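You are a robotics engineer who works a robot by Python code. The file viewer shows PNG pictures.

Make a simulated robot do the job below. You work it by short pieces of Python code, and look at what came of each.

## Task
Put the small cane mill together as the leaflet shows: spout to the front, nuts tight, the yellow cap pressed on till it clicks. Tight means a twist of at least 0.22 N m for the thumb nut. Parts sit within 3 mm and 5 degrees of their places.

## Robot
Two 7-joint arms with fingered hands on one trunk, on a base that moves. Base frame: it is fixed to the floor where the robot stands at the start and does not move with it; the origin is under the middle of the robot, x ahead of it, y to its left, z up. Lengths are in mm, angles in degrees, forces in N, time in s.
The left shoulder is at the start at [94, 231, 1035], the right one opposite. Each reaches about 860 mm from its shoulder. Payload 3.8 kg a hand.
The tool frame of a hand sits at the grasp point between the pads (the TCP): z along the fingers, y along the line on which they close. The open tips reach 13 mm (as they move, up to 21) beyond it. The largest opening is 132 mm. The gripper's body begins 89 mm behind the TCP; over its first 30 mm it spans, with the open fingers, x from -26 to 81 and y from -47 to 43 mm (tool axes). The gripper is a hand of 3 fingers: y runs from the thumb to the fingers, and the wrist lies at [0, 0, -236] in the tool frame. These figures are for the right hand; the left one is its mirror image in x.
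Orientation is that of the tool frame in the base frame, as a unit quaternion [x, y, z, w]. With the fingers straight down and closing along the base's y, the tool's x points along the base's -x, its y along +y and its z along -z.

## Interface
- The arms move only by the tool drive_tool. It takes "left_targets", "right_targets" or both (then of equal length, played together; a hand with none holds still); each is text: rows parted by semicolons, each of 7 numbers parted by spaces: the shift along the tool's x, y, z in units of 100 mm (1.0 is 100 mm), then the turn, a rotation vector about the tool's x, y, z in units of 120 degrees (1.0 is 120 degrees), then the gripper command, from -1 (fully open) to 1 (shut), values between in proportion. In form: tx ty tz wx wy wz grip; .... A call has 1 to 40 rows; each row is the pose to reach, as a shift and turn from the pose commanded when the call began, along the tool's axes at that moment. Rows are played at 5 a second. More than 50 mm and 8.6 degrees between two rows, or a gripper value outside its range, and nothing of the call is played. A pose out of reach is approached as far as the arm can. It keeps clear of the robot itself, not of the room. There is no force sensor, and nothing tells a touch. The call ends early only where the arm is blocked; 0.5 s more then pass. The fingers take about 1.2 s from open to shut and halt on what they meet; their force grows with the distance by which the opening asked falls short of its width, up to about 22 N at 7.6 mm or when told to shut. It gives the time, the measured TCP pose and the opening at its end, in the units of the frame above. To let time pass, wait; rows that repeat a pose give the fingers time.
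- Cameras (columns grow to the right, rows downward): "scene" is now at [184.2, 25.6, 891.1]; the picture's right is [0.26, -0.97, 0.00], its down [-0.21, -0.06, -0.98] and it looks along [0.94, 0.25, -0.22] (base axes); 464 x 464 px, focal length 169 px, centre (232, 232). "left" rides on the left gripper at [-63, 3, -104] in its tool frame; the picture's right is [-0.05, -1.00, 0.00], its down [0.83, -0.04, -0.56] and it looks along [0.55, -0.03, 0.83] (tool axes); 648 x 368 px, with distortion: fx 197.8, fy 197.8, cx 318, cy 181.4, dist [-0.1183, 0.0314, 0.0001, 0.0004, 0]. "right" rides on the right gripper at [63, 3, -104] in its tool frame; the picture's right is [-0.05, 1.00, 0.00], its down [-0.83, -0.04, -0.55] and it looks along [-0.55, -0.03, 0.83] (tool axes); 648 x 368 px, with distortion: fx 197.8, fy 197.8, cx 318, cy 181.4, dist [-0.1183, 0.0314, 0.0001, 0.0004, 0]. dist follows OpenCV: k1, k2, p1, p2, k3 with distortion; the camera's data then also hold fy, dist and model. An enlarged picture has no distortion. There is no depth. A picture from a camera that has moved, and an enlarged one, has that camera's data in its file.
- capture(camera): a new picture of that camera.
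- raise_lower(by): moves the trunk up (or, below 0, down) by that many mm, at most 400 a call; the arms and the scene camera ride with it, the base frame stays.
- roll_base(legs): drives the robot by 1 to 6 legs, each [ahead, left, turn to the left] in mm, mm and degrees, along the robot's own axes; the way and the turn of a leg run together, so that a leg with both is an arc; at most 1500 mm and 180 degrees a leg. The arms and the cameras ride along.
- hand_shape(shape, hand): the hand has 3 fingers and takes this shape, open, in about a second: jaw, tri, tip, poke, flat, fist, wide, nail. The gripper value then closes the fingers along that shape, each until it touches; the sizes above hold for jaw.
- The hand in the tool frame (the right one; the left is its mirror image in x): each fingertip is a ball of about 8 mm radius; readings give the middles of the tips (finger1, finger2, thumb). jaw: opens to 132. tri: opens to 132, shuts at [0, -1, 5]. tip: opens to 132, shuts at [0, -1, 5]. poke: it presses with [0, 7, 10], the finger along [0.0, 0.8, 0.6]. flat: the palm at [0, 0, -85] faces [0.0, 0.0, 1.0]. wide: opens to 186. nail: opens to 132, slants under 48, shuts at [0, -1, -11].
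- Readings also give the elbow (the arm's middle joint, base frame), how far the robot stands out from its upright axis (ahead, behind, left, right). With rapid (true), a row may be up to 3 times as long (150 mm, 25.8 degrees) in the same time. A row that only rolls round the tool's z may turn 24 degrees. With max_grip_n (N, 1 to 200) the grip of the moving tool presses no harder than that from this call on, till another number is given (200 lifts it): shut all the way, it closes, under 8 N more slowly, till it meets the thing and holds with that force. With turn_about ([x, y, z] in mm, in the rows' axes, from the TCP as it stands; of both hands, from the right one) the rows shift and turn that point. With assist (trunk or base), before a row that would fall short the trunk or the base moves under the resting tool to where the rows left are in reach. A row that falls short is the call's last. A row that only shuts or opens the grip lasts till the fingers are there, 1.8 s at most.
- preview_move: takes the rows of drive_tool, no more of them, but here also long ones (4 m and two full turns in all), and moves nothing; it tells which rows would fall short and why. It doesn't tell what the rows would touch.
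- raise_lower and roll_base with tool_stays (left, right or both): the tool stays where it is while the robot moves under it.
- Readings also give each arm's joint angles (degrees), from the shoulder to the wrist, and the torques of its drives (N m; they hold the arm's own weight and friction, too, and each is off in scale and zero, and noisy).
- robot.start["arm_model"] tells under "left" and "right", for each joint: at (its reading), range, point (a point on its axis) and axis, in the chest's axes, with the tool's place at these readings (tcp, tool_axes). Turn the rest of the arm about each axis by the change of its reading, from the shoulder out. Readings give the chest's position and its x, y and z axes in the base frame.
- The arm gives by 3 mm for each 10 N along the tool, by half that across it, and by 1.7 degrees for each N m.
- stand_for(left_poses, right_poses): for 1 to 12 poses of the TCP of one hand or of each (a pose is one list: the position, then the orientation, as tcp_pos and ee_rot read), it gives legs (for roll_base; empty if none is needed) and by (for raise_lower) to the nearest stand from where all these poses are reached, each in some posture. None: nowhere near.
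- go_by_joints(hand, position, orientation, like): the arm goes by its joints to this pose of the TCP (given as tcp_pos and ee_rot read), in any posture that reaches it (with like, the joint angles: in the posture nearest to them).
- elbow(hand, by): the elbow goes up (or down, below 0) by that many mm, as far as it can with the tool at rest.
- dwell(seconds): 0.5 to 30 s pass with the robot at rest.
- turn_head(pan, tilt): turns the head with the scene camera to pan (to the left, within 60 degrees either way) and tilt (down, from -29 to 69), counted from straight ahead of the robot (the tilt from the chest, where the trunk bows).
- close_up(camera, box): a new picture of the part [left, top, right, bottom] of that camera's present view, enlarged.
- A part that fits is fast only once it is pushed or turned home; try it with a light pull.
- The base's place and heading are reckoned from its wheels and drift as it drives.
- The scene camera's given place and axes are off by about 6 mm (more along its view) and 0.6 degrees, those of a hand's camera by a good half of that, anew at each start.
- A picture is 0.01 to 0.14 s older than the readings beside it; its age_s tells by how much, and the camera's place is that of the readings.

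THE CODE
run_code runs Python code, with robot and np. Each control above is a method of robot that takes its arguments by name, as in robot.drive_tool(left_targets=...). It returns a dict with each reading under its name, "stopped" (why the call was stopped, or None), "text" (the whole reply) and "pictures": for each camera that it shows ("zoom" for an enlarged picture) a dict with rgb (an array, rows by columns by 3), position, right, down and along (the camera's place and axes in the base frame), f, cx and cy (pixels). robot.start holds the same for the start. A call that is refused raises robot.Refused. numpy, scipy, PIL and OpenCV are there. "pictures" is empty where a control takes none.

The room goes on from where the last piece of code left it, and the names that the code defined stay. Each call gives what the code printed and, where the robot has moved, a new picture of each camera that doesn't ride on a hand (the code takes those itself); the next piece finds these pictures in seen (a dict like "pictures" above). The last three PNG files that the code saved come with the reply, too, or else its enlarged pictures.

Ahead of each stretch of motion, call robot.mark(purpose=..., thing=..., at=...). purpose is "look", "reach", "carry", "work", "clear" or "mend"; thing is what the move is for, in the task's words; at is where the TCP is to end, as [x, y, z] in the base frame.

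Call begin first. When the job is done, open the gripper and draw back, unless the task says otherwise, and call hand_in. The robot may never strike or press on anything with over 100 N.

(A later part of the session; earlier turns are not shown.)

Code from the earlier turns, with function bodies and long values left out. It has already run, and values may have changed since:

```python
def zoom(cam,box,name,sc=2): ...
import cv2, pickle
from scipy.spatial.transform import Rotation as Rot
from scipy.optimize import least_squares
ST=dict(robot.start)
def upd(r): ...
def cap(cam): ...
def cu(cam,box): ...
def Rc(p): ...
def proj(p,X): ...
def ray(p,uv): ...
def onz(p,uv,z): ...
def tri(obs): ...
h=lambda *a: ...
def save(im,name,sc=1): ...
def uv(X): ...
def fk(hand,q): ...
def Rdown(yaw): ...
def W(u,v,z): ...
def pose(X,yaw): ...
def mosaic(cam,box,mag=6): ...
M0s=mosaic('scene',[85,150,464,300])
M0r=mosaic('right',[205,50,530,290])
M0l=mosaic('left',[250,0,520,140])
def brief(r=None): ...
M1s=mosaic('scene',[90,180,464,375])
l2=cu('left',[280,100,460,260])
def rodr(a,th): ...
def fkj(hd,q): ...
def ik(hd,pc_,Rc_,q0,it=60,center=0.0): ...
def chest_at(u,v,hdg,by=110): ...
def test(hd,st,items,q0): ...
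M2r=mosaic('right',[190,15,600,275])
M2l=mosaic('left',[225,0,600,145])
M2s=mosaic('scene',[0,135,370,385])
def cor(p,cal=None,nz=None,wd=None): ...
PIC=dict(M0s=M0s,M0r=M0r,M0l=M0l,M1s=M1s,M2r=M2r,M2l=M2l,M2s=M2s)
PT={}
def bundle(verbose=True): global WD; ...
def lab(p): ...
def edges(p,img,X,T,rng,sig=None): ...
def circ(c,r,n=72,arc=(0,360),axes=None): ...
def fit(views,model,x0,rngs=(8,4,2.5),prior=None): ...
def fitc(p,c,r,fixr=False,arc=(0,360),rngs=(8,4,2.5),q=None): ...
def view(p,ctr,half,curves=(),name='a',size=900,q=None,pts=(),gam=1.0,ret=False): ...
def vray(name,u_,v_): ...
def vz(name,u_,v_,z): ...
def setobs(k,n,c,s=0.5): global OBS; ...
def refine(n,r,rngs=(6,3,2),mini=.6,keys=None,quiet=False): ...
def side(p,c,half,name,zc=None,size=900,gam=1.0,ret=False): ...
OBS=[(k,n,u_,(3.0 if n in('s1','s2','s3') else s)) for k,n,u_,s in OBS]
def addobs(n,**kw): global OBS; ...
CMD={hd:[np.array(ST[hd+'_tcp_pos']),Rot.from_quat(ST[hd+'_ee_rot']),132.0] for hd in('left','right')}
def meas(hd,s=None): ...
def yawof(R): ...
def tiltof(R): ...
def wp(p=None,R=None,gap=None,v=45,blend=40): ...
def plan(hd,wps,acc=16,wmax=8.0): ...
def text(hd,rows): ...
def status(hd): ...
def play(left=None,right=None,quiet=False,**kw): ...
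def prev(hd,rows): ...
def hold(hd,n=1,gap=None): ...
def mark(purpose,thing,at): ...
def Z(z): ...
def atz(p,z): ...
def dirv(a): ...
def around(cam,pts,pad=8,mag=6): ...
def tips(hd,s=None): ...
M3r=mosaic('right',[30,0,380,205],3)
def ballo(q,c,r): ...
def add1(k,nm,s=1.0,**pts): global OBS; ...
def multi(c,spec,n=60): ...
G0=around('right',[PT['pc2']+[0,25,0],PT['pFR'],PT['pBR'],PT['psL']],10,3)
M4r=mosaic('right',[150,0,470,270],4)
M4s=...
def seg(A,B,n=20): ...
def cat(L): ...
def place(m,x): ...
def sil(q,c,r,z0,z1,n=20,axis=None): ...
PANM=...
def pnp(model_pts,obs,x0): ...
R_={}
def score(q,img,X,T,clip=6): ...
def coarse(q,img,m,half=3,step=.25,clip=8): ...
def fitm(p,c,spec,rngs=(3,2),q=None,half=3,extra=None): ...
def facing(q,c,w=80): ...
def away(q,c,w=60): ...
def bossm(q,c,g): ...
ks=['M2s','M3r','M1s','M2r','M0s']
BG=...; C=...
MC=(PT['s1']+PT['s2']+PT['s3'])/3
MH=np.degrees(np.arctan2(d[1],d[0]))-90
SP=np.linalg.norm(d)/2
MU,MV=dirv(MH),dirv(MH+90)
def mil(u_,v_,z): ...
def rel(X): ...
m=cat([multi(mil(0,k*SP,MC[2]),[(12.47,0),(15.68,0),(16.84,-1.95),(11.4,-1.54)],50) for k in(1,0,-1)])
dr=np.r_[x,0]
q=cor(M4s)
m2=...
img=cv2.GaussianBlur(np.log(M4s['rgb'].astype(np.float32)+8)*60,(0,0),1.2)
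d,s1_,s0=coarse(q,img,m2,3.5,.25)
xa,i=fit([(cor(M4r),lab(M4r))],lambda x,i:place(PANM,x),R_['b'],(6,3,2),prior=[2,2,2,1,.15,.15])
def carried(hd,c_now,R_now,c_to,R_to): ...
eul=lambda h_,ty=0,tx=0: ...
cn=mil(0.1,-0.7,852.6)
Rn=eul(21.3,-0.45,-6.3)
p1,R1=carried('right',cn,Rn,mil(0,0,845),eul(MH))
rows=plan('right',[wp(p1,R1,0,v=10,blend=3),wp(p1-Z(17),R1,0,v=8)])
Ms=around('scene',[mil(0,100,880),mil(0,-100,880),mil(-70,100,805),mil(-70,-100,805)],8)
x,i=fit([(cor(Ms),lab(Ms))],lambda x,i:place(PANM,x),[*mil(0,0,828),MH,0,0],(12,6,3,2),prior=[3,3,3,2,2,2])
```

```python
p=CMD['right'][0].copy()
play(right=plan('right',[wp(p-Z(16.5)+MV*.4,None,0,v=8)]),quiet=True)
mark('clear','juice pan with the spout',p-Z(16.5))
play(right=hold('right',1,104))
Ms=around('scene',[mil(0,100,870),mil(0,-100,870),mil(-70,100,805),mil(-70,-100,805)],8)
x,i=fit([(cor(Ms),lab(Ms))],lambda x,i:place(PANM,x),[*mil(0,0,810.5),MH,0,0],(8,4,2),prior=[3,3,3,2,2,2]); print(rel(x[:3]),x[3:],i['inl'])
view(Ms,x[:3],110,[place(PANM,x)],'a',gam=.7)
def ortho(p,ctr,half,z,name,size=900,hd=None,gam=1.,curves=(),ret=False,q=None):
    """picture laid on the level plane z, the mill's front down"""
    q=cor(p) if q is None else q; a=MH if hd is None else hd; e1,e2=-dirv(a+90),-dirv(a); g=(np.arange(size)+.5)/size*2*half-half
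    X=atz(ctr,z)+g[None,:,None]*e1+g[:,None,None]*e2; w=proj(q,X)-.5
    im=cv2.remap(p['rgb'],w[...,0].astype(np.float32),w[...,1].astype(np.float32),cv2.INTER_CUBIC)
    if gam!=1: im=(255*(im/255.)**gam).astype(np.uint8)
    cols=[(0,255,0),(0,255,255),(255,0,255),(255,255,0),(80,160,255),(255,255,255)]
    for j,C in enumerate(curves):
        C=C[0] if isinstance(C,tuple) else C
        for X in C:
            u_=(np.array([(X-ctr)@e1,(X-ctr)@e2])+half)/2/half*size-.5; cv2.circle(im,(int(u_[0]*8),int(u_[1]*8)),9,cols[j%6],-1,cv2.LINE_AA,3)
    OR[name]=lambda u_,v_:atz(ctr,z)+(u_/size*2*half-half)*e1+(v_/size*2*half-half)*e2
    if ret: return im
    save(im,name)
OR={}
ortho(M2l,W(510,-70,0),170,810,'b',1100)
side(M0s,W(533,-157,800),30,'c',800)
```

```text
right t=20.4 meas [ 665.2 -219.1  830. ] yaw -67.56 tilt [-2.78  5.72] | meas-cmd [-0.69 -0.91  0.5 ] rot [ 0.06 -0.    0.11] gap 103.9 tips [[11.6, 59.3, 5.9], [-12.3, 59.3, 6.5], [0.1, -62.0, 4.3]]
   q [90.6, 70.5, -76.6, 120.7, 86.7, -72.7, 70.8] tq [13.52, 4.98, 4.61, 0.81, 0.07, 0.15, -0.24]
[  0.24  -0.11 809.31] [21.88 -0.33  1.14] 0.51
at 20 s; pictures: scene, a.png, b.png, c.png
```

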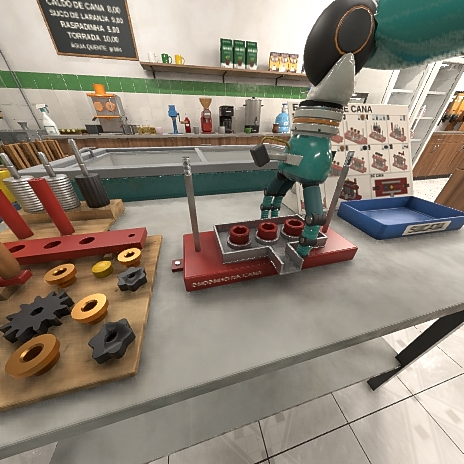

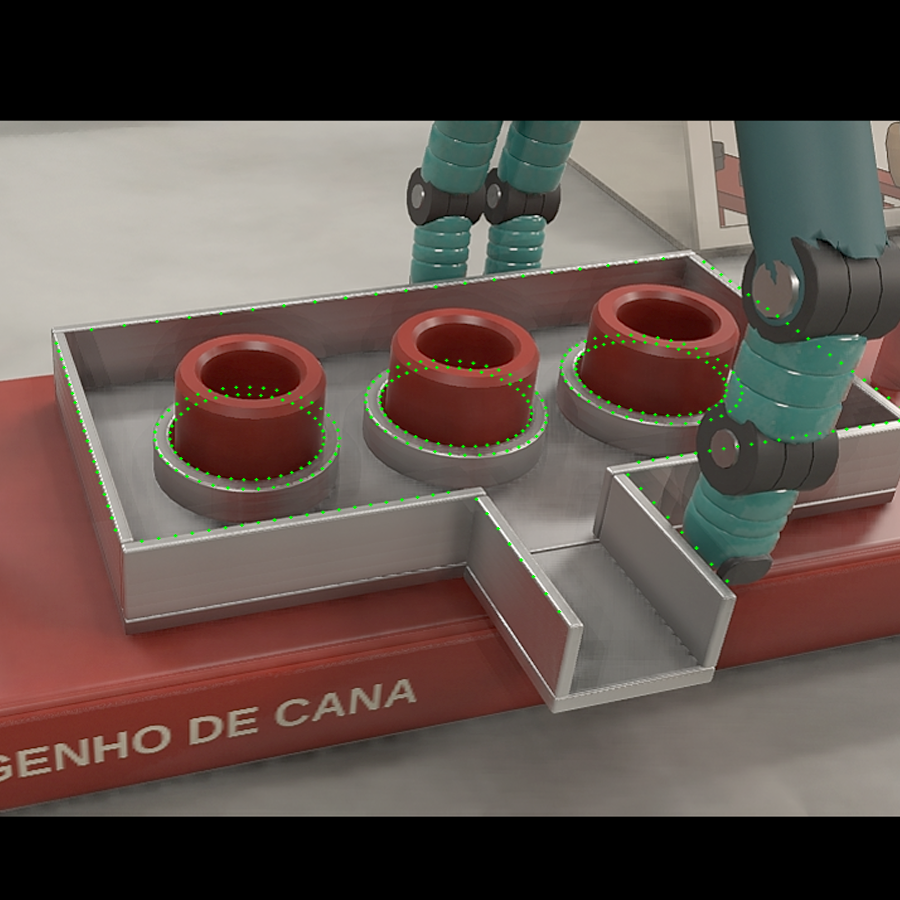

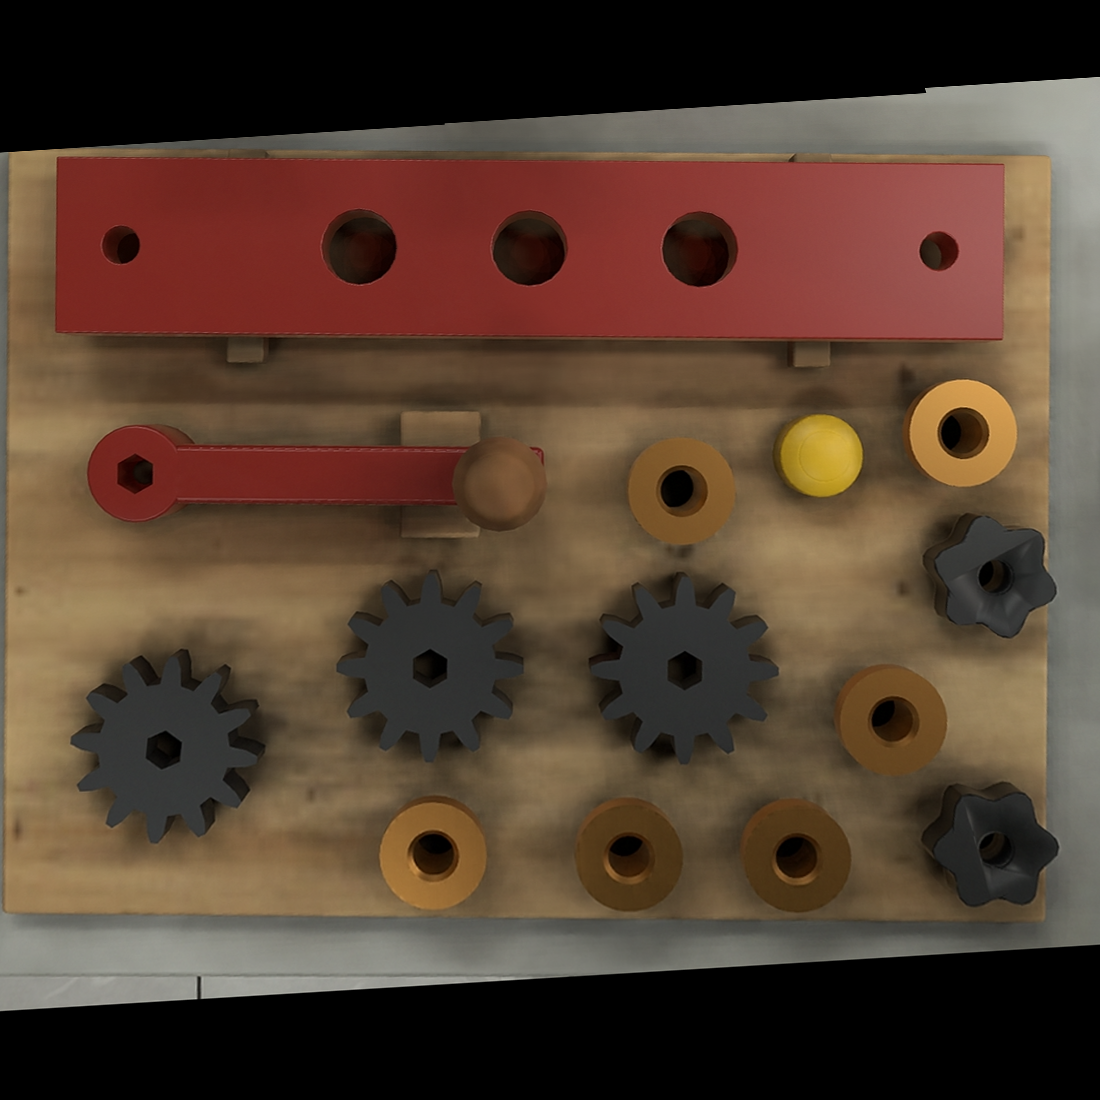

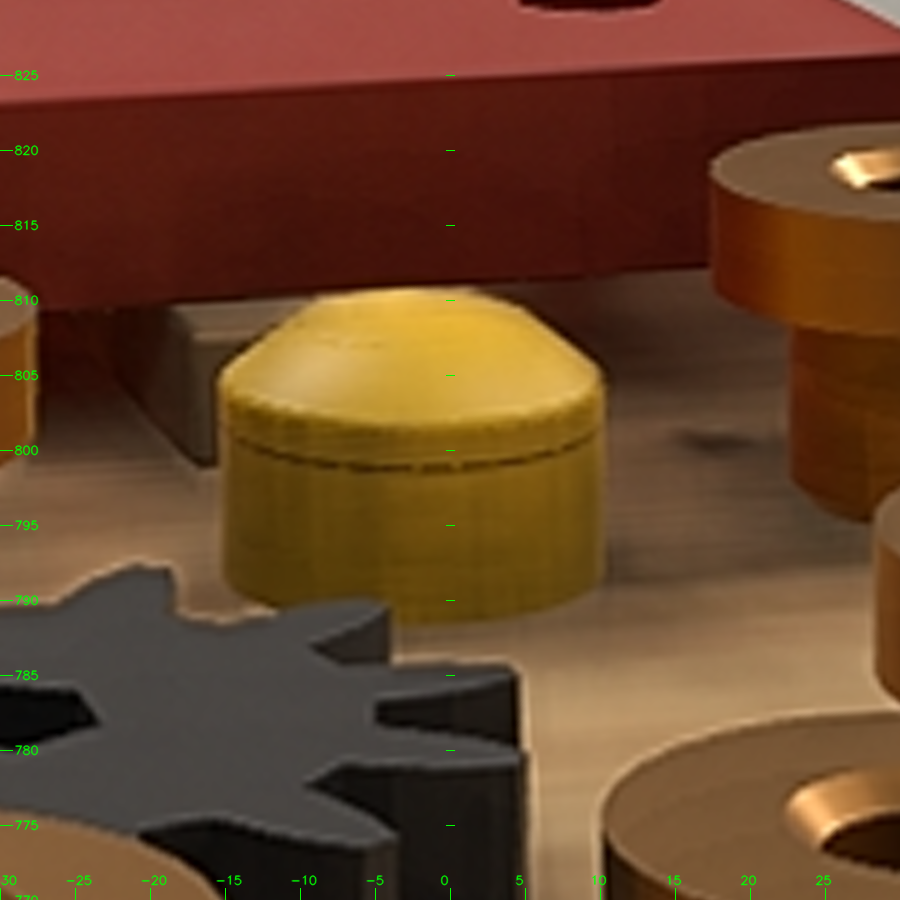

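```python
o=OR['b']
PT['cap']=atz(o(819,456),809); 
X,e=tri([(cor(M2l),np.array([384,315])/.6),(cor(M1s),np.array([595,388])/.8),(cor(M0s),np.array([626,267])/.8)]); print('handle top',X,uv(X),e); PT['hand']=X
BARH=np.degrees(np.arctan2(*(PT['hL']-PT['hR'])[1::-1]))-90; print('bar heading',BARH,'width',np.linalg.norm(o(530,160)-o(530,336)),'len',np.linalg.norm(o(57,245)-o(1003,251)))
ONB={n:(PT[n],r_) for n,r_ in dict(bA=16.5,bB=16.5,bC=16.5,bD=16.5,bE=16.5,bF=16.5,n1=20.5,n2=20.5,cap=13,g1=30,g2=30,g3=30,crank=15,hand=14).items()}
ONB['bar']=None; ONB['arm']=None
def dist_obs(P,skip):
    d=np.full(len(P),99.);
    for n,v in ONB.items():
        if n in skip: continue
        if n=='bar':
            a=np.abs((P-PT['h2'])@dirv(BARH))-27;b=np.abs((P-PT['h2'])@dirv(BARH+90))-145; e=np.hypot(a.clip(0),b.clip(0))
        elif n=='arm':
            c=atz((PT['crank']+PT['hand'])/2,0);a=np.abs((P-c)@MU)-9;b=np.abs((P-c)@MV)-68; e=np.hypot(a.clip(0),b.clip(0))
        else: e=np.linalg.norm((P-v[0])[:,:2],axis=1)-v[1]
        d=np.minimum(d,e)
    return d
def tipsxy(c,yaw,gap,yoff=1.6):
    a=(gap+16.6)/2; return np.asarray(c)+Rdown(yaw).apply(np.array([[12,a-yoff,0],[-12,a-yoff,0],[0,-a-yoff,0]]))
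def room(n,gap,skip=(),ys=range(-180,180,15)):
    print(n,' '.join(f"{y}:{(dist_obs(tipsxy(PT[n],MH+y,gap),(n,)+tuple(skip))-9).min():.0f}" for y in ys))
for n in('bA','bB','bC','bD','bE','bF'): room(n,40)
```

```text
handle top [514.19 157.87 875.5 ] [535.   -55.59 875.5 ] [0.1, 0.3, 0.3]
bar heading 21.578682269738323 width 54.40000000000002 len 292.40588116322664
bA -180:10 -165:6 -150:-2 -135:-8 -120:-12 -105:-12 -90:-8 -75:-11 -60:-12 -45:-9 -30:-3 -15:4 0:5 15:7 30:10 45:3 60:-5 75:-10 90:-13 105:-11 120:-6 135:1 150:5 165:6
bB -180:2 -165:-2 -150:-7 -135:-10 -120:-8 -105:-6 -90:-9 -75:-9 -60:-5 -45:1 -30:4 -15:-2 0:-4 15:-1 30:3 45:-4 60:-9 75:-10 90:-7 105:-2 120:6 135:1 150:-3 165:-2
bC -180:-4 -165:-1 -150:-4 -135:-2 -120:-0 -105:-3 -90:-3 -75:-2 -60:1 -45:-2 -30:-3 -15:-2 0:2 15:-2 30:-3 45:-3 60:-4 75:-0 90:4 105:-2 120:-4 135:-2 150:3 165:-2
bD -180:-3 -165:-2 -150:-4 -135:-3 -120:-4 -105:-4 -90:-2 -75:-1 -60:-6 -45:-7 -30:-3 -15:-0 0:-3 15:-4 30:-4 45:-4 60:-4 75:-3 90:-4 105:-6 120:-4 135:-3 150:-6 165:-5
bE -180:-6 -165:-1 -150:-6 -135:-6 -120:-4 -105:-10 -90:-12 -75:-11 -60:-6 -45:1 -30:3 -15:1 0:-5 15:-8 30:-4 45:-7 60:-11 75:-11 90:-7 105:-10 120:-11 135:-9 150:-3 165:-7
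bF -180:-7 -165:-8 -150:-3 -135:-8 -120:-9 -105:-9 -90:-11 -75:-13 -60:-11 -45:-8 -30:-5 -15:-7 0:-5 15:-3 30:-7 45:-6 60:-8 75:-12 90:-12 105:-9 120:-12 135:-12 150:-8 165:-1
at 20 s; pictures: none, as the robot has not moved
```

```python
def intool(p,hd=None):
    """corrected camera in the tool frame"""
    hd=hd or p['cam']; q=cor(p,nz=np.zeros(6)); P,R=meas(hd,p['st']); t=dict(q); t['position']=R.inv().apply(q['position']-P)
    t['right'],t['down'],t['along']=R.inv().apply(Rc(q)); return t
def onplane(q,w,k,val): d=ray(q,w); return q['position']+d*(val-q['position'][k])/d[k]
t=intool(M4r); print('cam in tool',t['position'],t['along'])
print('patch',onplane(t,np.array([392,612])/.8,1,-40.5), 'patch G0',onplane(intool(G0),np.array([394,381]),1,-40.8))
for nm,w,x_ in(('thumb dip',(279,627),10),('thumb pip',(85,762),12),('f1 dip',(975,533),21.5),('f1 pip',(1120,649),23.5)):
    print(nm,onplane(t,np.array(w)/.8,0,x_))
def tilted(yaw,ax,deg): return Rot.from_rotvec(np.array(ax)*deg,degrees=True)*Rdown(yaw)
def bushtcp(c,yaw,z): return atz(np.asarray(c)-Rdown(yaw).apply([0,1.6,0]),z)
p0=CMD['right'][0]; yA=MH+15; gA=bushtcp(PT['bA'],yA,865)
rowsR=plan('right',[wp(p0+Z(55),MH-90,100,blend=25),wp(mil(0,30,990),None,None,blend=60),wp(mil(-45,215,1000),None,None,blend=80),wp(gA+Z(45),yA,42,blend=40),wp(gA,yA,40)])
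prev('right',rowsR)
rowsL=plan('left',[wp(atz(PT['r2'],1040),MH+90,70)])
prev('left',rowsL)
```

```text
cam in tool [  57.6     7.99 -104.4 ] [-0.55 -0.03  0.83]
patch [ -0.66 -40.5    1.87] patch G0 [  2.02 -40.8   -0.1 ]
thumb dip [ 10.   -48.29 -20.72]
thumb pip [ 12.   -54.66 -52.47]
f1 dip [ 21.5   53.26 -23.88]
f1 pip [ 23.5  51.6 -55.6]
18 rows: right hand would fall short: row 12, 13, 14, 15, 16, 17, 18 (row 12: the arm would meet the other arm; short by 5.0 mm and 1.0 degrees; another posture of the arm reaches the last pose; with assist the robot looks for a place from which the rows are in reach)
right fingertips at the last pose, as now bent (base frame): [[351.0, 171.0, 859.0], [370.0, 186.0, 859.0], [434.0, 82.0, 861.0]]
14 rows: every row is in reach
left fingertips at the last pose, as now bent (base frame): [[654.0, 285.0, 1035.0], [663.0, 263.0, 1035.0], [797.0, 330.0, 1036.0]]
at 20 s; pictures: scene
```

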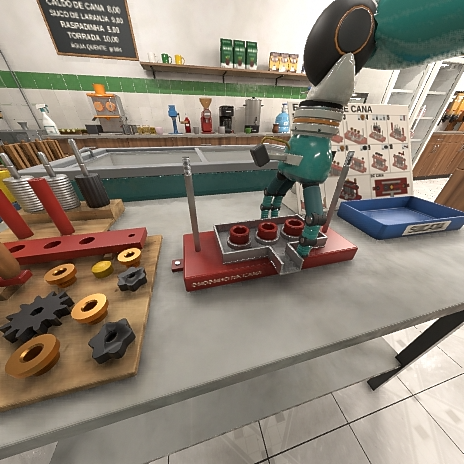

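```python
MOUNT={}
for hd,L in(('right',[M0r,M2r,M3r,G0,M4r]),('left',[M0l,M2l,l2])):
    ps=[];Rs=[]
    for p in L:
        P,R=meas(hd,p['st']); ps.append(R.inv().apply(p['position']-P)); Rs.append(R.inv()*Rot.from_matrix(Rc(p).T)); print(hd,ps[-1],Rs[-1].as_rotvec(degrees=True))
    MOUNT[hd]=(np.array([63. if hd=='right' else -63.,3,-104]),Rot.concatenate(Rs[:3]).mean())
def toolof(p):
    """tool pose at the time of a hand picture"""
    t,Rm=MOUNT[p['cam']]; R=Rot.from_matrix(Rc(p).T)*Rm.inv(); return p['position']-R.apply(t),R
def intool(p):
    q=cor(p,nz=np.zeros(6)); P,R=toolof(p); t=dict(q); t['position']=R.inv().apply(q['position']-P)
    t['right'],t['down'],t['along']=R.inv().apply(Rc(q)); return t
t=intool(M4r); print('cam in tool',t['position'],t['along'])
print('patch',onplane(t,np.array([392,612])/.8,1,-40.5), 'patch G0',onplane(intool(G0),np.array([394,381]),1,-40.8))
rowsL=plan('left',[wp(atz(PT['r2'],1040),MH+90,70)])
n=max(len(rowsL),len(rowsR)); padL=rowsL+[rowsL[-1]]*(n-len(rowsL)); padR=rowsR+[rowsR[-1]]*(n-len(rowsR))
print(robot.preview_move(left_targets=text('left',padL),right_targets=text('right',padR))['text'])
```

```text
right [  62.71    3.77 -102.97] [-26.02 -27.29  90.04]
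right [  62.3     2.06 -103.22] [-25.81 -27.27  89.95]
right [  61.42    3.01 -104.88] [-25.97 -27.39  89.98]
right [  62.73    2.9  -102.88] [-25.92 -27.29  90.05]
right [  60.17    4.08 -102.2 ] [-25.87 -27.29  90.15]
left [ -63.2     4.51 -103.49] [-25.73  27.41 -90.07]
left [ -63.2     2.61 -103.63] [-25.91  27.12 -89.98]
left [ -64.89    3.91 -105.82] [-25.89  27.24 -90.04]
cam in tool [  60.44    6.92 -106.2 ] [-0.55 -0.03  0.83]
patch [  3.09 -40.5   -2.12] patch G0 [  2.06 -40.8   -1.02]
right hand would fall short: row 15, 16, 17 (row 15: the arm would meet the other arm; short by 38.0 mm and 8.0 degrees; another posture of the arm reaches the last pose; with assist the robot looks for a place from which the rows are in reach)
left fingertips at the last pose, as now bent (base frame): [[654.0, 285.0, 1035.0], [663.0, 263.0, 1035.0], [797.0, 330.0, 1036.0]]
right fingertips at the last pose, as now bent (base frame): [[351.0, 171.0, 859.0], [370.0, 186.0, 859.0], [434.0, 82.0, 861.0]]
at 20 s; pictures: scene
```

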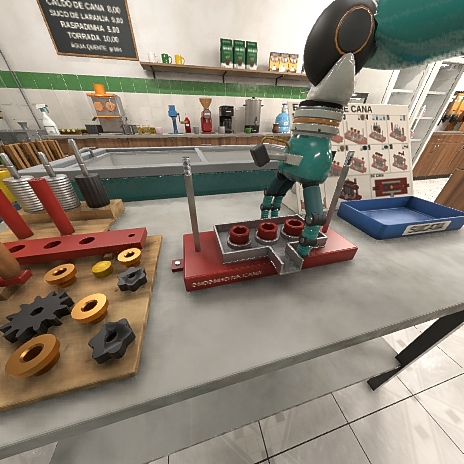

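```python
for n,y in(('bA',30),('bB',120),('bC',90),('bD',90),('bE',-30),('bF',165),('n1',90),('g1',90),('g2',90),('g3',90)):
    g=atz(PT[n],812 if n[0]!='g' else 803)
    rows=plan('left',[wp(g+Z(90),MH+y,42),wp(g,MH+y,40)])
    r=robot.preview_move(left_targets=text('left',rows)); print(n,len(rows),r['text'].split('\n')[0])
CPn,CAn=np.array(ST['chest position']),np.array(ST['chest axes']).T
def ikb(hd,p,R,q0=None,dz=0):
    q,e,pts=ik(hd,CAn.T@(np.asarray(p)-CPn-Z(dz)),CAn.T@R.as_matrix(),q0 or ST[hd+'_joint angles'],center=.3); return q.round(),round(e,1),rel(CPn+Z(dz)+CAn@pts[3]).round()
for n in('bA','bB','bC','g1','g2','r1'):
    print(n,ikb('left',atz(PT[n],812 if n!='r1' else 890),Rdown(MH+60),[70,80,-70,130,-100,70,30]))
```

```text
bA 10 left hand would fall short: row 7 (row 7: joint 3, 4 at its end (1 is at the shoulder); short by 11.0 mm and 1.0 degrees; another posture of the arm reaches the last pose; with assist the robot looks for a place from which the rows are in reach)
bB 20 left hand would fall short: row 17 (row 17: joint 3, 4 at its end (1 is at the shoulder); short by 11.0 mm and 3.0 degrees; another posture of the arm reaches the last pose; with assist the robot looks for a place from which the rows are in reach)
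bC 16 every row is in reach
bD 16 every row is in reach
bE 10 every row is in reach
bF 25 every row is in reach
n1 16 every row is in reach
g1 16 every row is in reach
g2 16 every row is in reach
g3 16 every row is in reach
bA (array([  73.,   87.,  -70.,  144., -105.,   76.,   47.]), np.float64(0.0), array([-212.,  667., 1130.]))
bB (array([  87.,   75.,  -82.,  144., -106.,   77.,   60.]), np.float64(0.0), array([-145.,  623., 1124.]))
bC (array([  96.,   63.,  -88.,  141., -105.,   76.,   70.]), np.float64(0.0), array([ -95.,  571., 1127.]))
g1 (array([ 62.,  99., -60., 134., -98.,  68.,  25.]), np.float64(0.0), array([-270.,  687., 1164.]))
g2 (array([  82.,   84.,  -76.,  133., -100.,   74.,   40.]), np.float64(0.0), array([-187.,  653., 1137.]))
r1 (array([105.,  43., -84.,  20., -79.,  87., -31.]), np.float64(0.0), array([ -40.,  461., 1134.]))
at 20 s; pictures: scene
```

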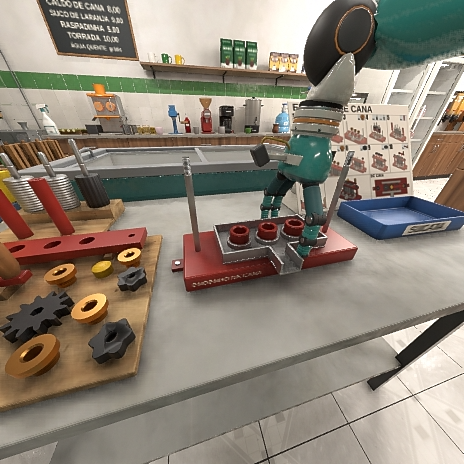

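```python
TOP=dict(bA=813,bB=813,bC=813,bD=813,bE=813,bF=813,n1=808.3,n2=808.3,cap=807,g1=804.5,g2=804.5,g3=804.5,crank=817,hand=876,bar=817,arm=817)
def clear3(P,zc,skip):
    d=np.full(len(P),99.)
    for n in ONB:
        if n in skip: continue
        e=dist_obs(P,[m for m in ONB if m!=n]); dz=max(0,zc-TOP[n]); d=np.minimum(d,np.hypot(e.clip(0),dz)+np.minimum(e,0))
    return d-8.7
def room(n,gap,skip=(),zc=809,ys=range(-180,180,15),yoff=1.6):
    print(n,'without',skip,' '.join(f"{y}:{clear3(tipsxy(PT[n],MH+y,gap,yoff),zc,(n,)+tuple(skip)).min():.0f}" for y in ys))
room('bC',38);room('bB',38);room('bD',38,['bC']);room('bB',38,['bC']);room('bC',38,['bB']);room('bD',38,['bC','bB']);room('bE',38);room('bF',38,['bar']);room('bE',38,['bar']);room('bA',38,['bB'])
p0=CMD['right'][0]
for n,y in(('bC',90),('bC',-60),('bB',-30),('bB',-60),('bB',120),('bD',-90)):
    g=bushtcp(PT[n],MH+y,813)
    rR=plan('right',[wp(p0+Z(55),MH-90,100,blend=25),wp(mil(0,30,990),None,None,blend=60),wp(mil(-30,200,1000),None,None,blend=80),wp(g+Z(90),MH+y,42,blend=40),wp(g,MH+y,40)])
    n_=max(len(rowsL),len(rR)); print(n,y,n_,robot.preview_move(left_targets=text('left',rowsL+[rowsL[-1]]*(n_-len(rowsL))),right_targets=text('right',rR+[rR[-1]]*(n_-len(rR))))['text'].split('\n')[0])
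```

```text
bC without () -180:-3 -165:-0 -150:-2 -135:-0 -120:1 -105:-2 -90:-1 -75:0 -60:3 -45:0 -30:-2 -15:-1 0:3 15:-1 30:-2 45:-2 60:-3 75:1 90:5 105:1 120:-1 135:0 150:5 165:-1
bB without () -180:3 -165:-1 -150:-3 -135:-4 -120:-4 -105:-3 -90:-4 -75:-4 -60:-2 -45:2 -30:5 -15:-1 0:-3 15:-0 30:4 45:-2 60:-4 75:-4 90:-4 105:0 120:7 135:1 150:-2 165:-1
bD without ['bC'] -180:-1 -165:-1 -150:-2 -135:0 -120:0 -105:-2 -90:-1 -75:-0 -60:-5 -45:-5 -30:-2 -15:2 0:-0 15:-1 30:1 45:-2 60:-2 75:1 90:-3 105:-5 120:-3 135:-2 150:-5 165:-4
bB without ['bC'] -180:6 -165:0 -150:-3 -135:-4 -120:-4 -105:-3 -90:-4 -75:-4 -60:-2 -45:2 -30:7 -15:7 0:11 15:7 30:4 45:-2 60:-4 75:-4 90:-4 105:0 120:7 135:14 150:12 165:8
bC without ['bB'] -180:5 -165:-0 -150:-2 -135:-0 -120:1 -105:-2 -90:-1 -75:0 -60:3 -45:0 -30:-0 -15:2 0:5 15:6 30:3 45:-2 60:-3 75:1 90:5 105:1 120:-1 135:0 150:5 165:6
bD without ['bC', 'bB'] -180:-1 -165:-1 -150:-2 -135:0 -120:0 -105:-2 -90:-1 -75:-0 -60:-5 -45:-5 -30:-2 -15:2 0:-0 15:-1 30:1 45:-2 60:-2 75:1 90:-3 105:-5 120:-3 135:-2 150:-5 165:-4
bE without () -180:-4 -165:0 -150:-4 -135:-5 -120:-1 -105:-4 -90:-6 -75:-5 -60:-3 -45:3 -30:4 -15:2 0:-4 15:-6 30:-3 45:-4 60:-5 75:-5 90:-4 105:-5 120:-6 135:-4 150:-2 165:-5
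bF without ['bar'] -180:-5 -165:-6 -150:-2 -135:5 -120:3 -105:-4 -90:-9 -75:-11 -60:-9 -45:-4 -30:-3 -15:-5 0:-3 15:-2 30:-5 45:-4 60:-7 75:-11 90:-10 105:-6 120:-10 135:-11 150:-7 165:-1
bE without ['bar'] -180:-4 -165:0 -150:-4 -135:-5 -120:-1 -105:-4 -90:-6 -75:-5 -60:-3 -45:3 -30:4 -15:2 0:-4 15:-6 30:-3 45:-4 60:-5 75:-5 90:-4 105:-5 120:-6 135:-4 150:-2 165:-5
bA without ['bB'] -180:14 -165:6 -150:-0 -135:-4 -120:-6 -105:-6 -90:-4 -75:-5 -60:-6 -45:-4 -30:-1 -15:5 0:12 15:18 30:11 45:4 60:-2 75:-5 90:-7 105:-5 120:-3 135:3 150:10 165:17
bC 90 28 every row is in reach
bC -60 15 every row is in reach
bB -30 16 every row is in reach
bB -60 16 every row is in reach
bB 120 25 right hand would fall short: row 17, 18, 19, 20, 21, 22, 23, 24, 25 (row 17: joint 1, 5, 7 at its end (1 is at the shoulder); short by 4.0 mm and 1.0 degrees; another posture of the arm reaches the last pose; with assist the robot looks for a place from which the rows are in reach)
bD -90 15 every row is in reach
at 20 s; pictures: scene
```

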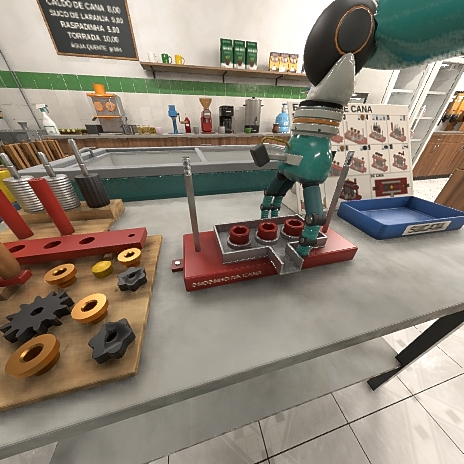

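```python
p0=CMD['right'][0]; y=MH-30; g=bushtcp(PT['bB'],y,858)
rR=plan('right',[wp(p0+Z(55),MH-90,100,blend=25),wp(mil(0,30,990),None,None,blend=60),wp(mil(-30,200,1000),None,None,blend=80),wp(g+Z(60),y,42,blend=40),wp(g,y,38)])
mark('reach','first lower bush (right hand); rollers (left hand)',atz(g,813))
play(left=rowsL,right=rR)
M5r=around('right',[PT[n] for n in('bA','bB','bC','bD','g3','bE','g2')],18,3); PIC['M5r']=M5r
print(toolof(M5r)[0]-CMD['right'][0])
view(M5r,PT['bB'],90,[circ(PT[n],16.47) for n in('bA','bB','bC','bD','bE')],'a')
p=cap('left'); save(p['rgb'],'b',2)
```

```text
left t=23.9 meas [ 727.6  301.3 1039.2] yaw 112.02 tilt [-0.03  0.16] | meas-cmd [ 0.18 -0.9  -0.8 ] rot [ 0.16  0.03 -0.01] gap 68.7 tips [[-11.5, 42.0, 4.7], [10.9, 41.2, 4.3], [-0.5, -43.4, 4.0]]
   q [124.1, 39.2, -109.1, 18.0, -56.8, 97.8, 2.8] tq [18.12, 3.06, 1.21, -2.48, 0.02, -0.08, 0.06]
right t=23.9 meas [416.7  76.6 857.4] yaw -8.15 tilt [0.12 0.11] | meas-cmd [-1.84  1.05 -0.6 ] rot [ 0.11 -0.12 -0.17] gap 38.7 tips [[11.9, 27.0, 5.7], [-12.4, 27.1, 3.9], [0.4, -27.4, 4.1]]
   q [115.2, 3.7, -80.6, 87.8, 89.8, -83.0, 48.6] tq [15.04, 4.25, 4.88, 0.77, 0.09, 0.08, -0.25]
[-2.17 -0.02 -1.25]
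at 24 s; pictures: scene, a.png, b.png
```

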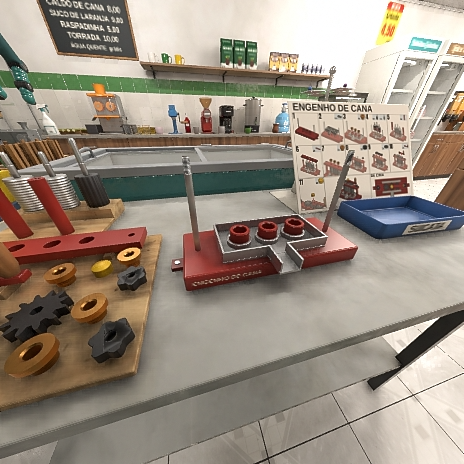

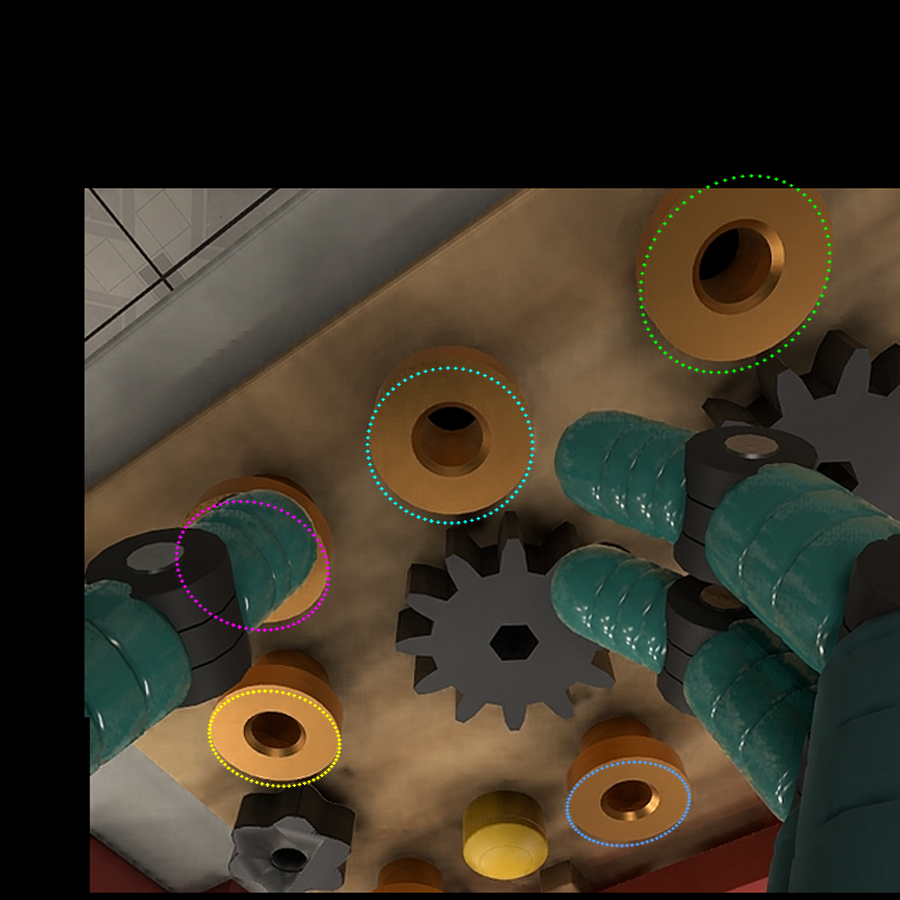

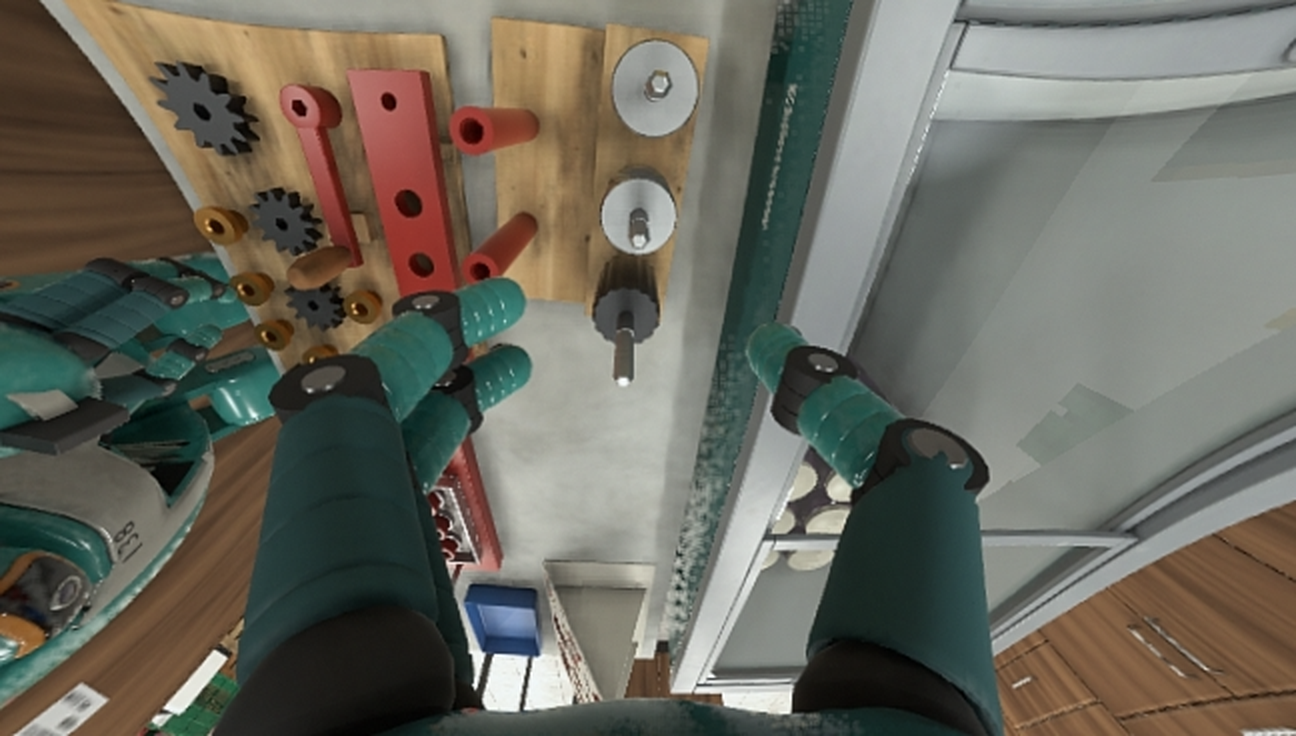

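```python
M5l=mosaic('left',[60,5,360,205],6); PIC['M5l']=M5l
def obsc(k,n,spec,half=4,mini=.5,s=.5,c0=None):
    c,i=fitm(PIC[k],PT[n] if c0 is None else c0,spec,half=half); print(k,n,c-PT[n],i['inl'],end=' | ')
    if i['inl']>=mini: setobs(k,n,c,s)
    return c
BUSH=[(16.47,0),(7.95,0)]
for n in('bA','bB','bD','bE'): obsc('M5r',n,BUSH)
for n in('bA','bB','bE'): obsc('M5l',n,BUSH,5)
for n in('h1','h2'): obsc('M5l',n,[(11.4,0)],5)
obsc('M5l','hL',[(5.7,0)],5)
for n in('sp1','sp2'):
    for k in('M5l','M2r','M0r','M1s','M2s'):
        if k=='M5l' or any(o[0]==k and o[1]==n for o in OBS): obsc(k,n,[(11.85,0)],5 if k=='M5l' else 3,.55)
print()
names,sd=bundle()
view(M5l,PT['r2']-Z(50),100,[circ(atz(PT[n],889.5),24) for n in('r1','r2','r3')]+[circ(PT[n],11.85) for n in('sp1','sp2')]+[circ(PT[n],3) for n in('r1','r2','r3')],'a',1100)
view(M5r,PT['bB'],90,[circ(PT[n],16.47) for n in('bA','bB','bC','bD','bE')],'b')
```

```text
M5r bA [-1.94  0.68  0.  ] 0.78 | M5r bB [-1.92  0.66  0.  ] 0.77 | M5r bD [-1.88  0.63  0.  ] 0.81 | M5r bE [-1.74  0.69  0.  ] 0.83 | M5l bA [-0.79  5.8   0.  ] 0.66 | M5l bB [-1.08  5.86  0.  ] 0.61 | M5l bE [-1.36  5.61  0.  ] 0.76 | M5l h1 [-1.29  5.5   0.  ] 0.8 | M5l h2 [-1.44  5.46  0.  ] 0.87 | M5l hL [-1.05  5.36  0.  ] 0.47 | M5l sp1 [3.54 0.96 0.  ] 0.18 | M2r sp1 [1.78 2.11 0.  ] 0.9 | M0r sp1 [1.78 1.95 0.  ] 0.92 | M1s sp1 [1.49 1.79 0.  ] 0.82 | M5l sp2 [-0.3   1.71  0.  ] 0.17 | M2r sp2 [1.03 1.83 0.  ] 0.52 | M1s sp2 [0.54 1.51 0.  ] 0.83 | M2s sp2 [0.99 1.6  0.  ] 0.78 | 
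scene [ -6.67  -4.16 -14.75   0.24   0.55   0.41] +- [0.68 1.58 0.86 0.06 0.08 0.06]
left [-0.83 -0.85  4.88 -0.42 -0.2   0.13] +- [0.61 1.09 1.49 0.1  0.08 0.08]
right [ 3.93  2.16 -0.75 -0.15 -0.13  0.23] +- [0.57 1.02 1.41 0.07 0.07 0.07]
WD [ 3.06 -1.86  0.11]
M0l rms 0.83 worst n1 1.9 nz [ 0.31  0.06 -0.1   0.03 -0.02 -0.03]
M0r rms 0.97 worst s2 2.3 nz [ 0.1  -0.33  0.44 -0.04  0.02  0.04]
M0s rms 0.46 worst r3 0.9 nz [-0.16  0.2   0.17 -0.02 -0.    0.  ]
M1s rms 0.41 worst g3 0.8 nz [-0.23  0.06  0.02 -0.   -0.02  0.01]
M2l rms 1.28 worst n1 2.7 nz [ 0.02  0.12 -0.23 -0.03 -0.05  0.04]
M2r rms 0.92 worst sp2 2.8 nz [-0.73  0.77  0.8   0.02 -0.01  0.08]
M2s rms 0.59 worst n2 1.7 nz [ 0.24 -0.17 -0.14  0.01  0.03  0.01]
M3r rms 0.62 worst pc2 1.1 nz [-0.14 -0.08 -0.63  0.   -0.04 -0.08]
M5l rms 0.39 worst bA 0.5 nz [ 0.23 -0.34  0.17 -0.01  0.    0.02]
M5r rms 0.19 worst bE 0.3 nz [ 0.28 -0.18 -0.43 -0.01  0.01 -0.  ]
at 24 s; pictures: a.png, b.png
```

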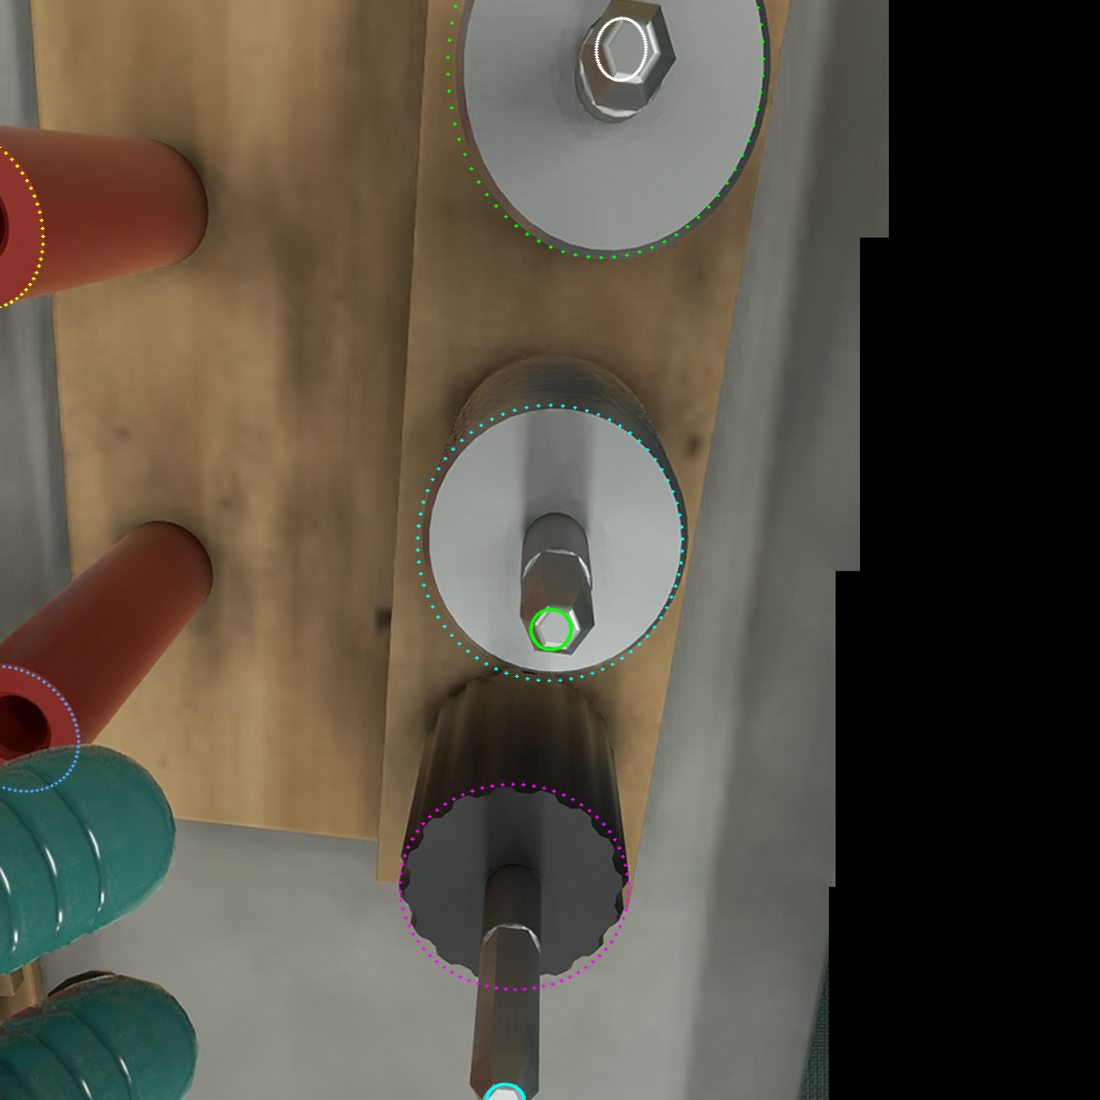

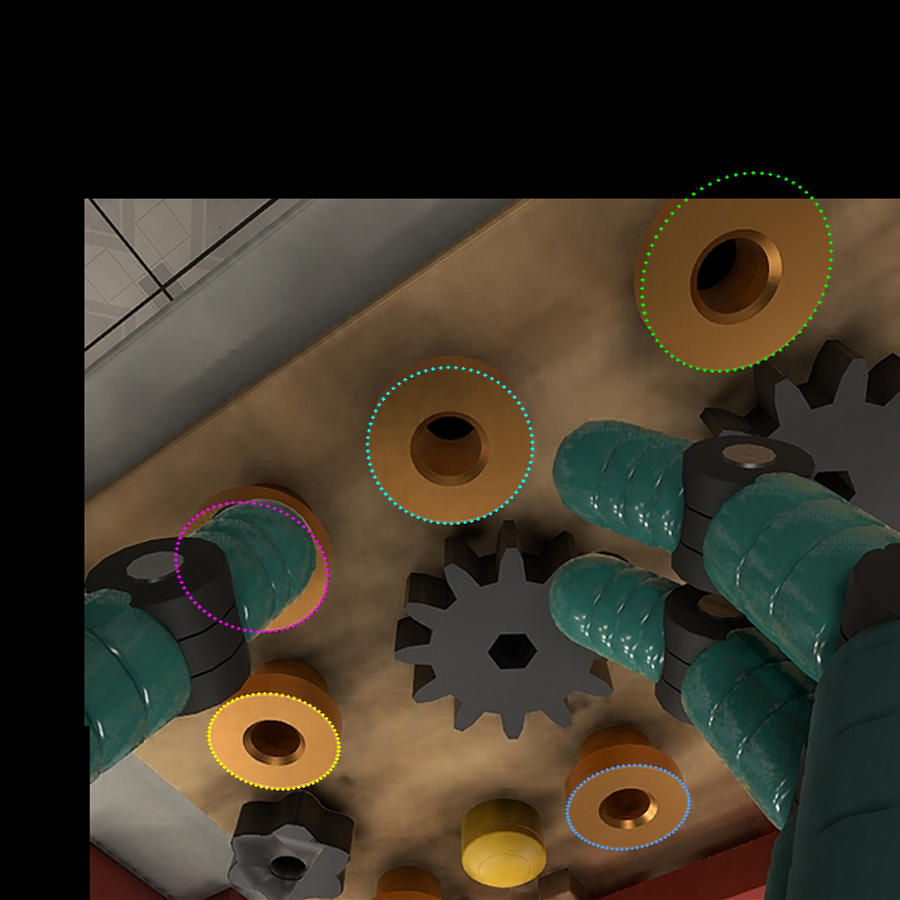

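```python
def truetool(p):
    P,R=toolof(p); nz=p.get('nz')
    if nz is None: return P,R
    dR=Rot.from_rotvec(nz[3:],degrees=True); c=cor(p,nz=np.zeros(6))['position']
    return c+nz[:3]+dR.apply(P-c),dR*R
def sync(p,rot=.6):
    hd=p['cam']; P,R=truetool(p); d=(R*CMD[hd][1].inv()).as_rotvec()
    print('sync',hd,P-CMD[hd][0],np.degrees(d)); CMD[hd][0]=P; CMD[hd][1]=Rot.from_rotvec(d*rot)*CMD[hd][1]
def register(p,model,half=3,rngs=(4,2.5),img=None,prior=(.8,.8,.8,.1,.1,.1)):
    """camera pose noise from the edges of things that stand still; model(q)->(X,T)"""
    img=lab(p) if img is None else img; q0=cor(p,nz=np.zeros(6)); X,T=model(q0); nz=np.zeros(6)
    if half: nz[:3]=-coarse(q0,img,(X,T),half,half/14)[0]
    for rg in rngs:
        o,n,ok,g=edges(cor(p,nz=nz),img,X,T,rg)
        f=lambda z:np.r_[(((proj(cor(p,nz=z),X)-o)*n).sum(1))[ok],z/np.array(prior)*1.5]
        s=least_squares(f,nz,loss='cauchy',f_scale=max(.7,rg/5)); nz=s.x
    p['nz']=nz; print('register',p['cam'],nz,'inl',round((np.abs(s.fun[:-6])<1).sum()/len(X),2)); return nz
MC=(PT['s1']+PT['s2']+PT['s3'])/3; d=PT['s1']-PT['s3']; MH=np.degrees(np.arctan2(d[1],d[0]))-90; MU,MV=dirv(MH),dirv(MH+90); print(MC,MH,PT['bB'],rel(PT['tL']),rel(PT['tR']))
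sync(M5r)
y=MH-30; g=bushtcp(PT['bB'],y,PT['bB'][2]-.3)
mark('reach','first lower bush',g)
play(right=plan('right',[wp(g+Z(18),y,38,blend=8),wp(g,y,38,v=14)]),quiet=True)
play(right=hold('right',1,0))
G1=around('right',[PT['bB']+[a,b,0] for a in(-35,35) for b in(-35,35)],6,4)
c,i=fitm(G1,PT['bB'],BUSH); P,R=toolof(G1); print(c-PT['bB'],i['inl'],'in tool',R.inv().apply(c-P),P-CMD['right'][0])
view(G1,c,45,[multi(c,BUSH)],'a')
Gl=around('left',[PT['bB']+[a,b,z] for a in(-35,35) for b in(-35,35) for z in(-20,40)],4); view(Gl,PT['bB'],60,[multi(c,BUSH)]+[ballo(cor(Gl),t,8) for t in P+R.apply(ST['right_fingertips'])],'b')
```

```text
[ 653.31 -188.65  839.13] 22.18031160393423 [416.31  77.76 812.42] [  0.17 124.78 955.72] [  -0.36 -124.01  955.72]
sync right [-1.91 -0.22 -1.68] [ 0.08 -0.05 -0.12]
right t=26.4 meas [415.4  77.4 812.9] yaw -7.68 tilt [0.24 0.1 ] | meas-cmd [-0.69  1.23  0.78] rot [ 0.1  -0.24  0.14] gap 25.7 tips [[12.0, 19.6, 5.7], [-11.6, 20.2, 4.7], [0.0, -19.7, 2.7]]
   q [111.9, 2.0, -85.0, 86.0, 86.6, -79.2, 47.7] tq [14.68, 3.45, 4.51, 0.52, 0.07, 0.01, -0.17]
[-0.83  0.05  0.  ] 0.72 in tool [ 0.12  2.23 -0.56] [-0.79 -0.59 -0.27]
at 26 s; pictures: scene, a.png, b.png
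```

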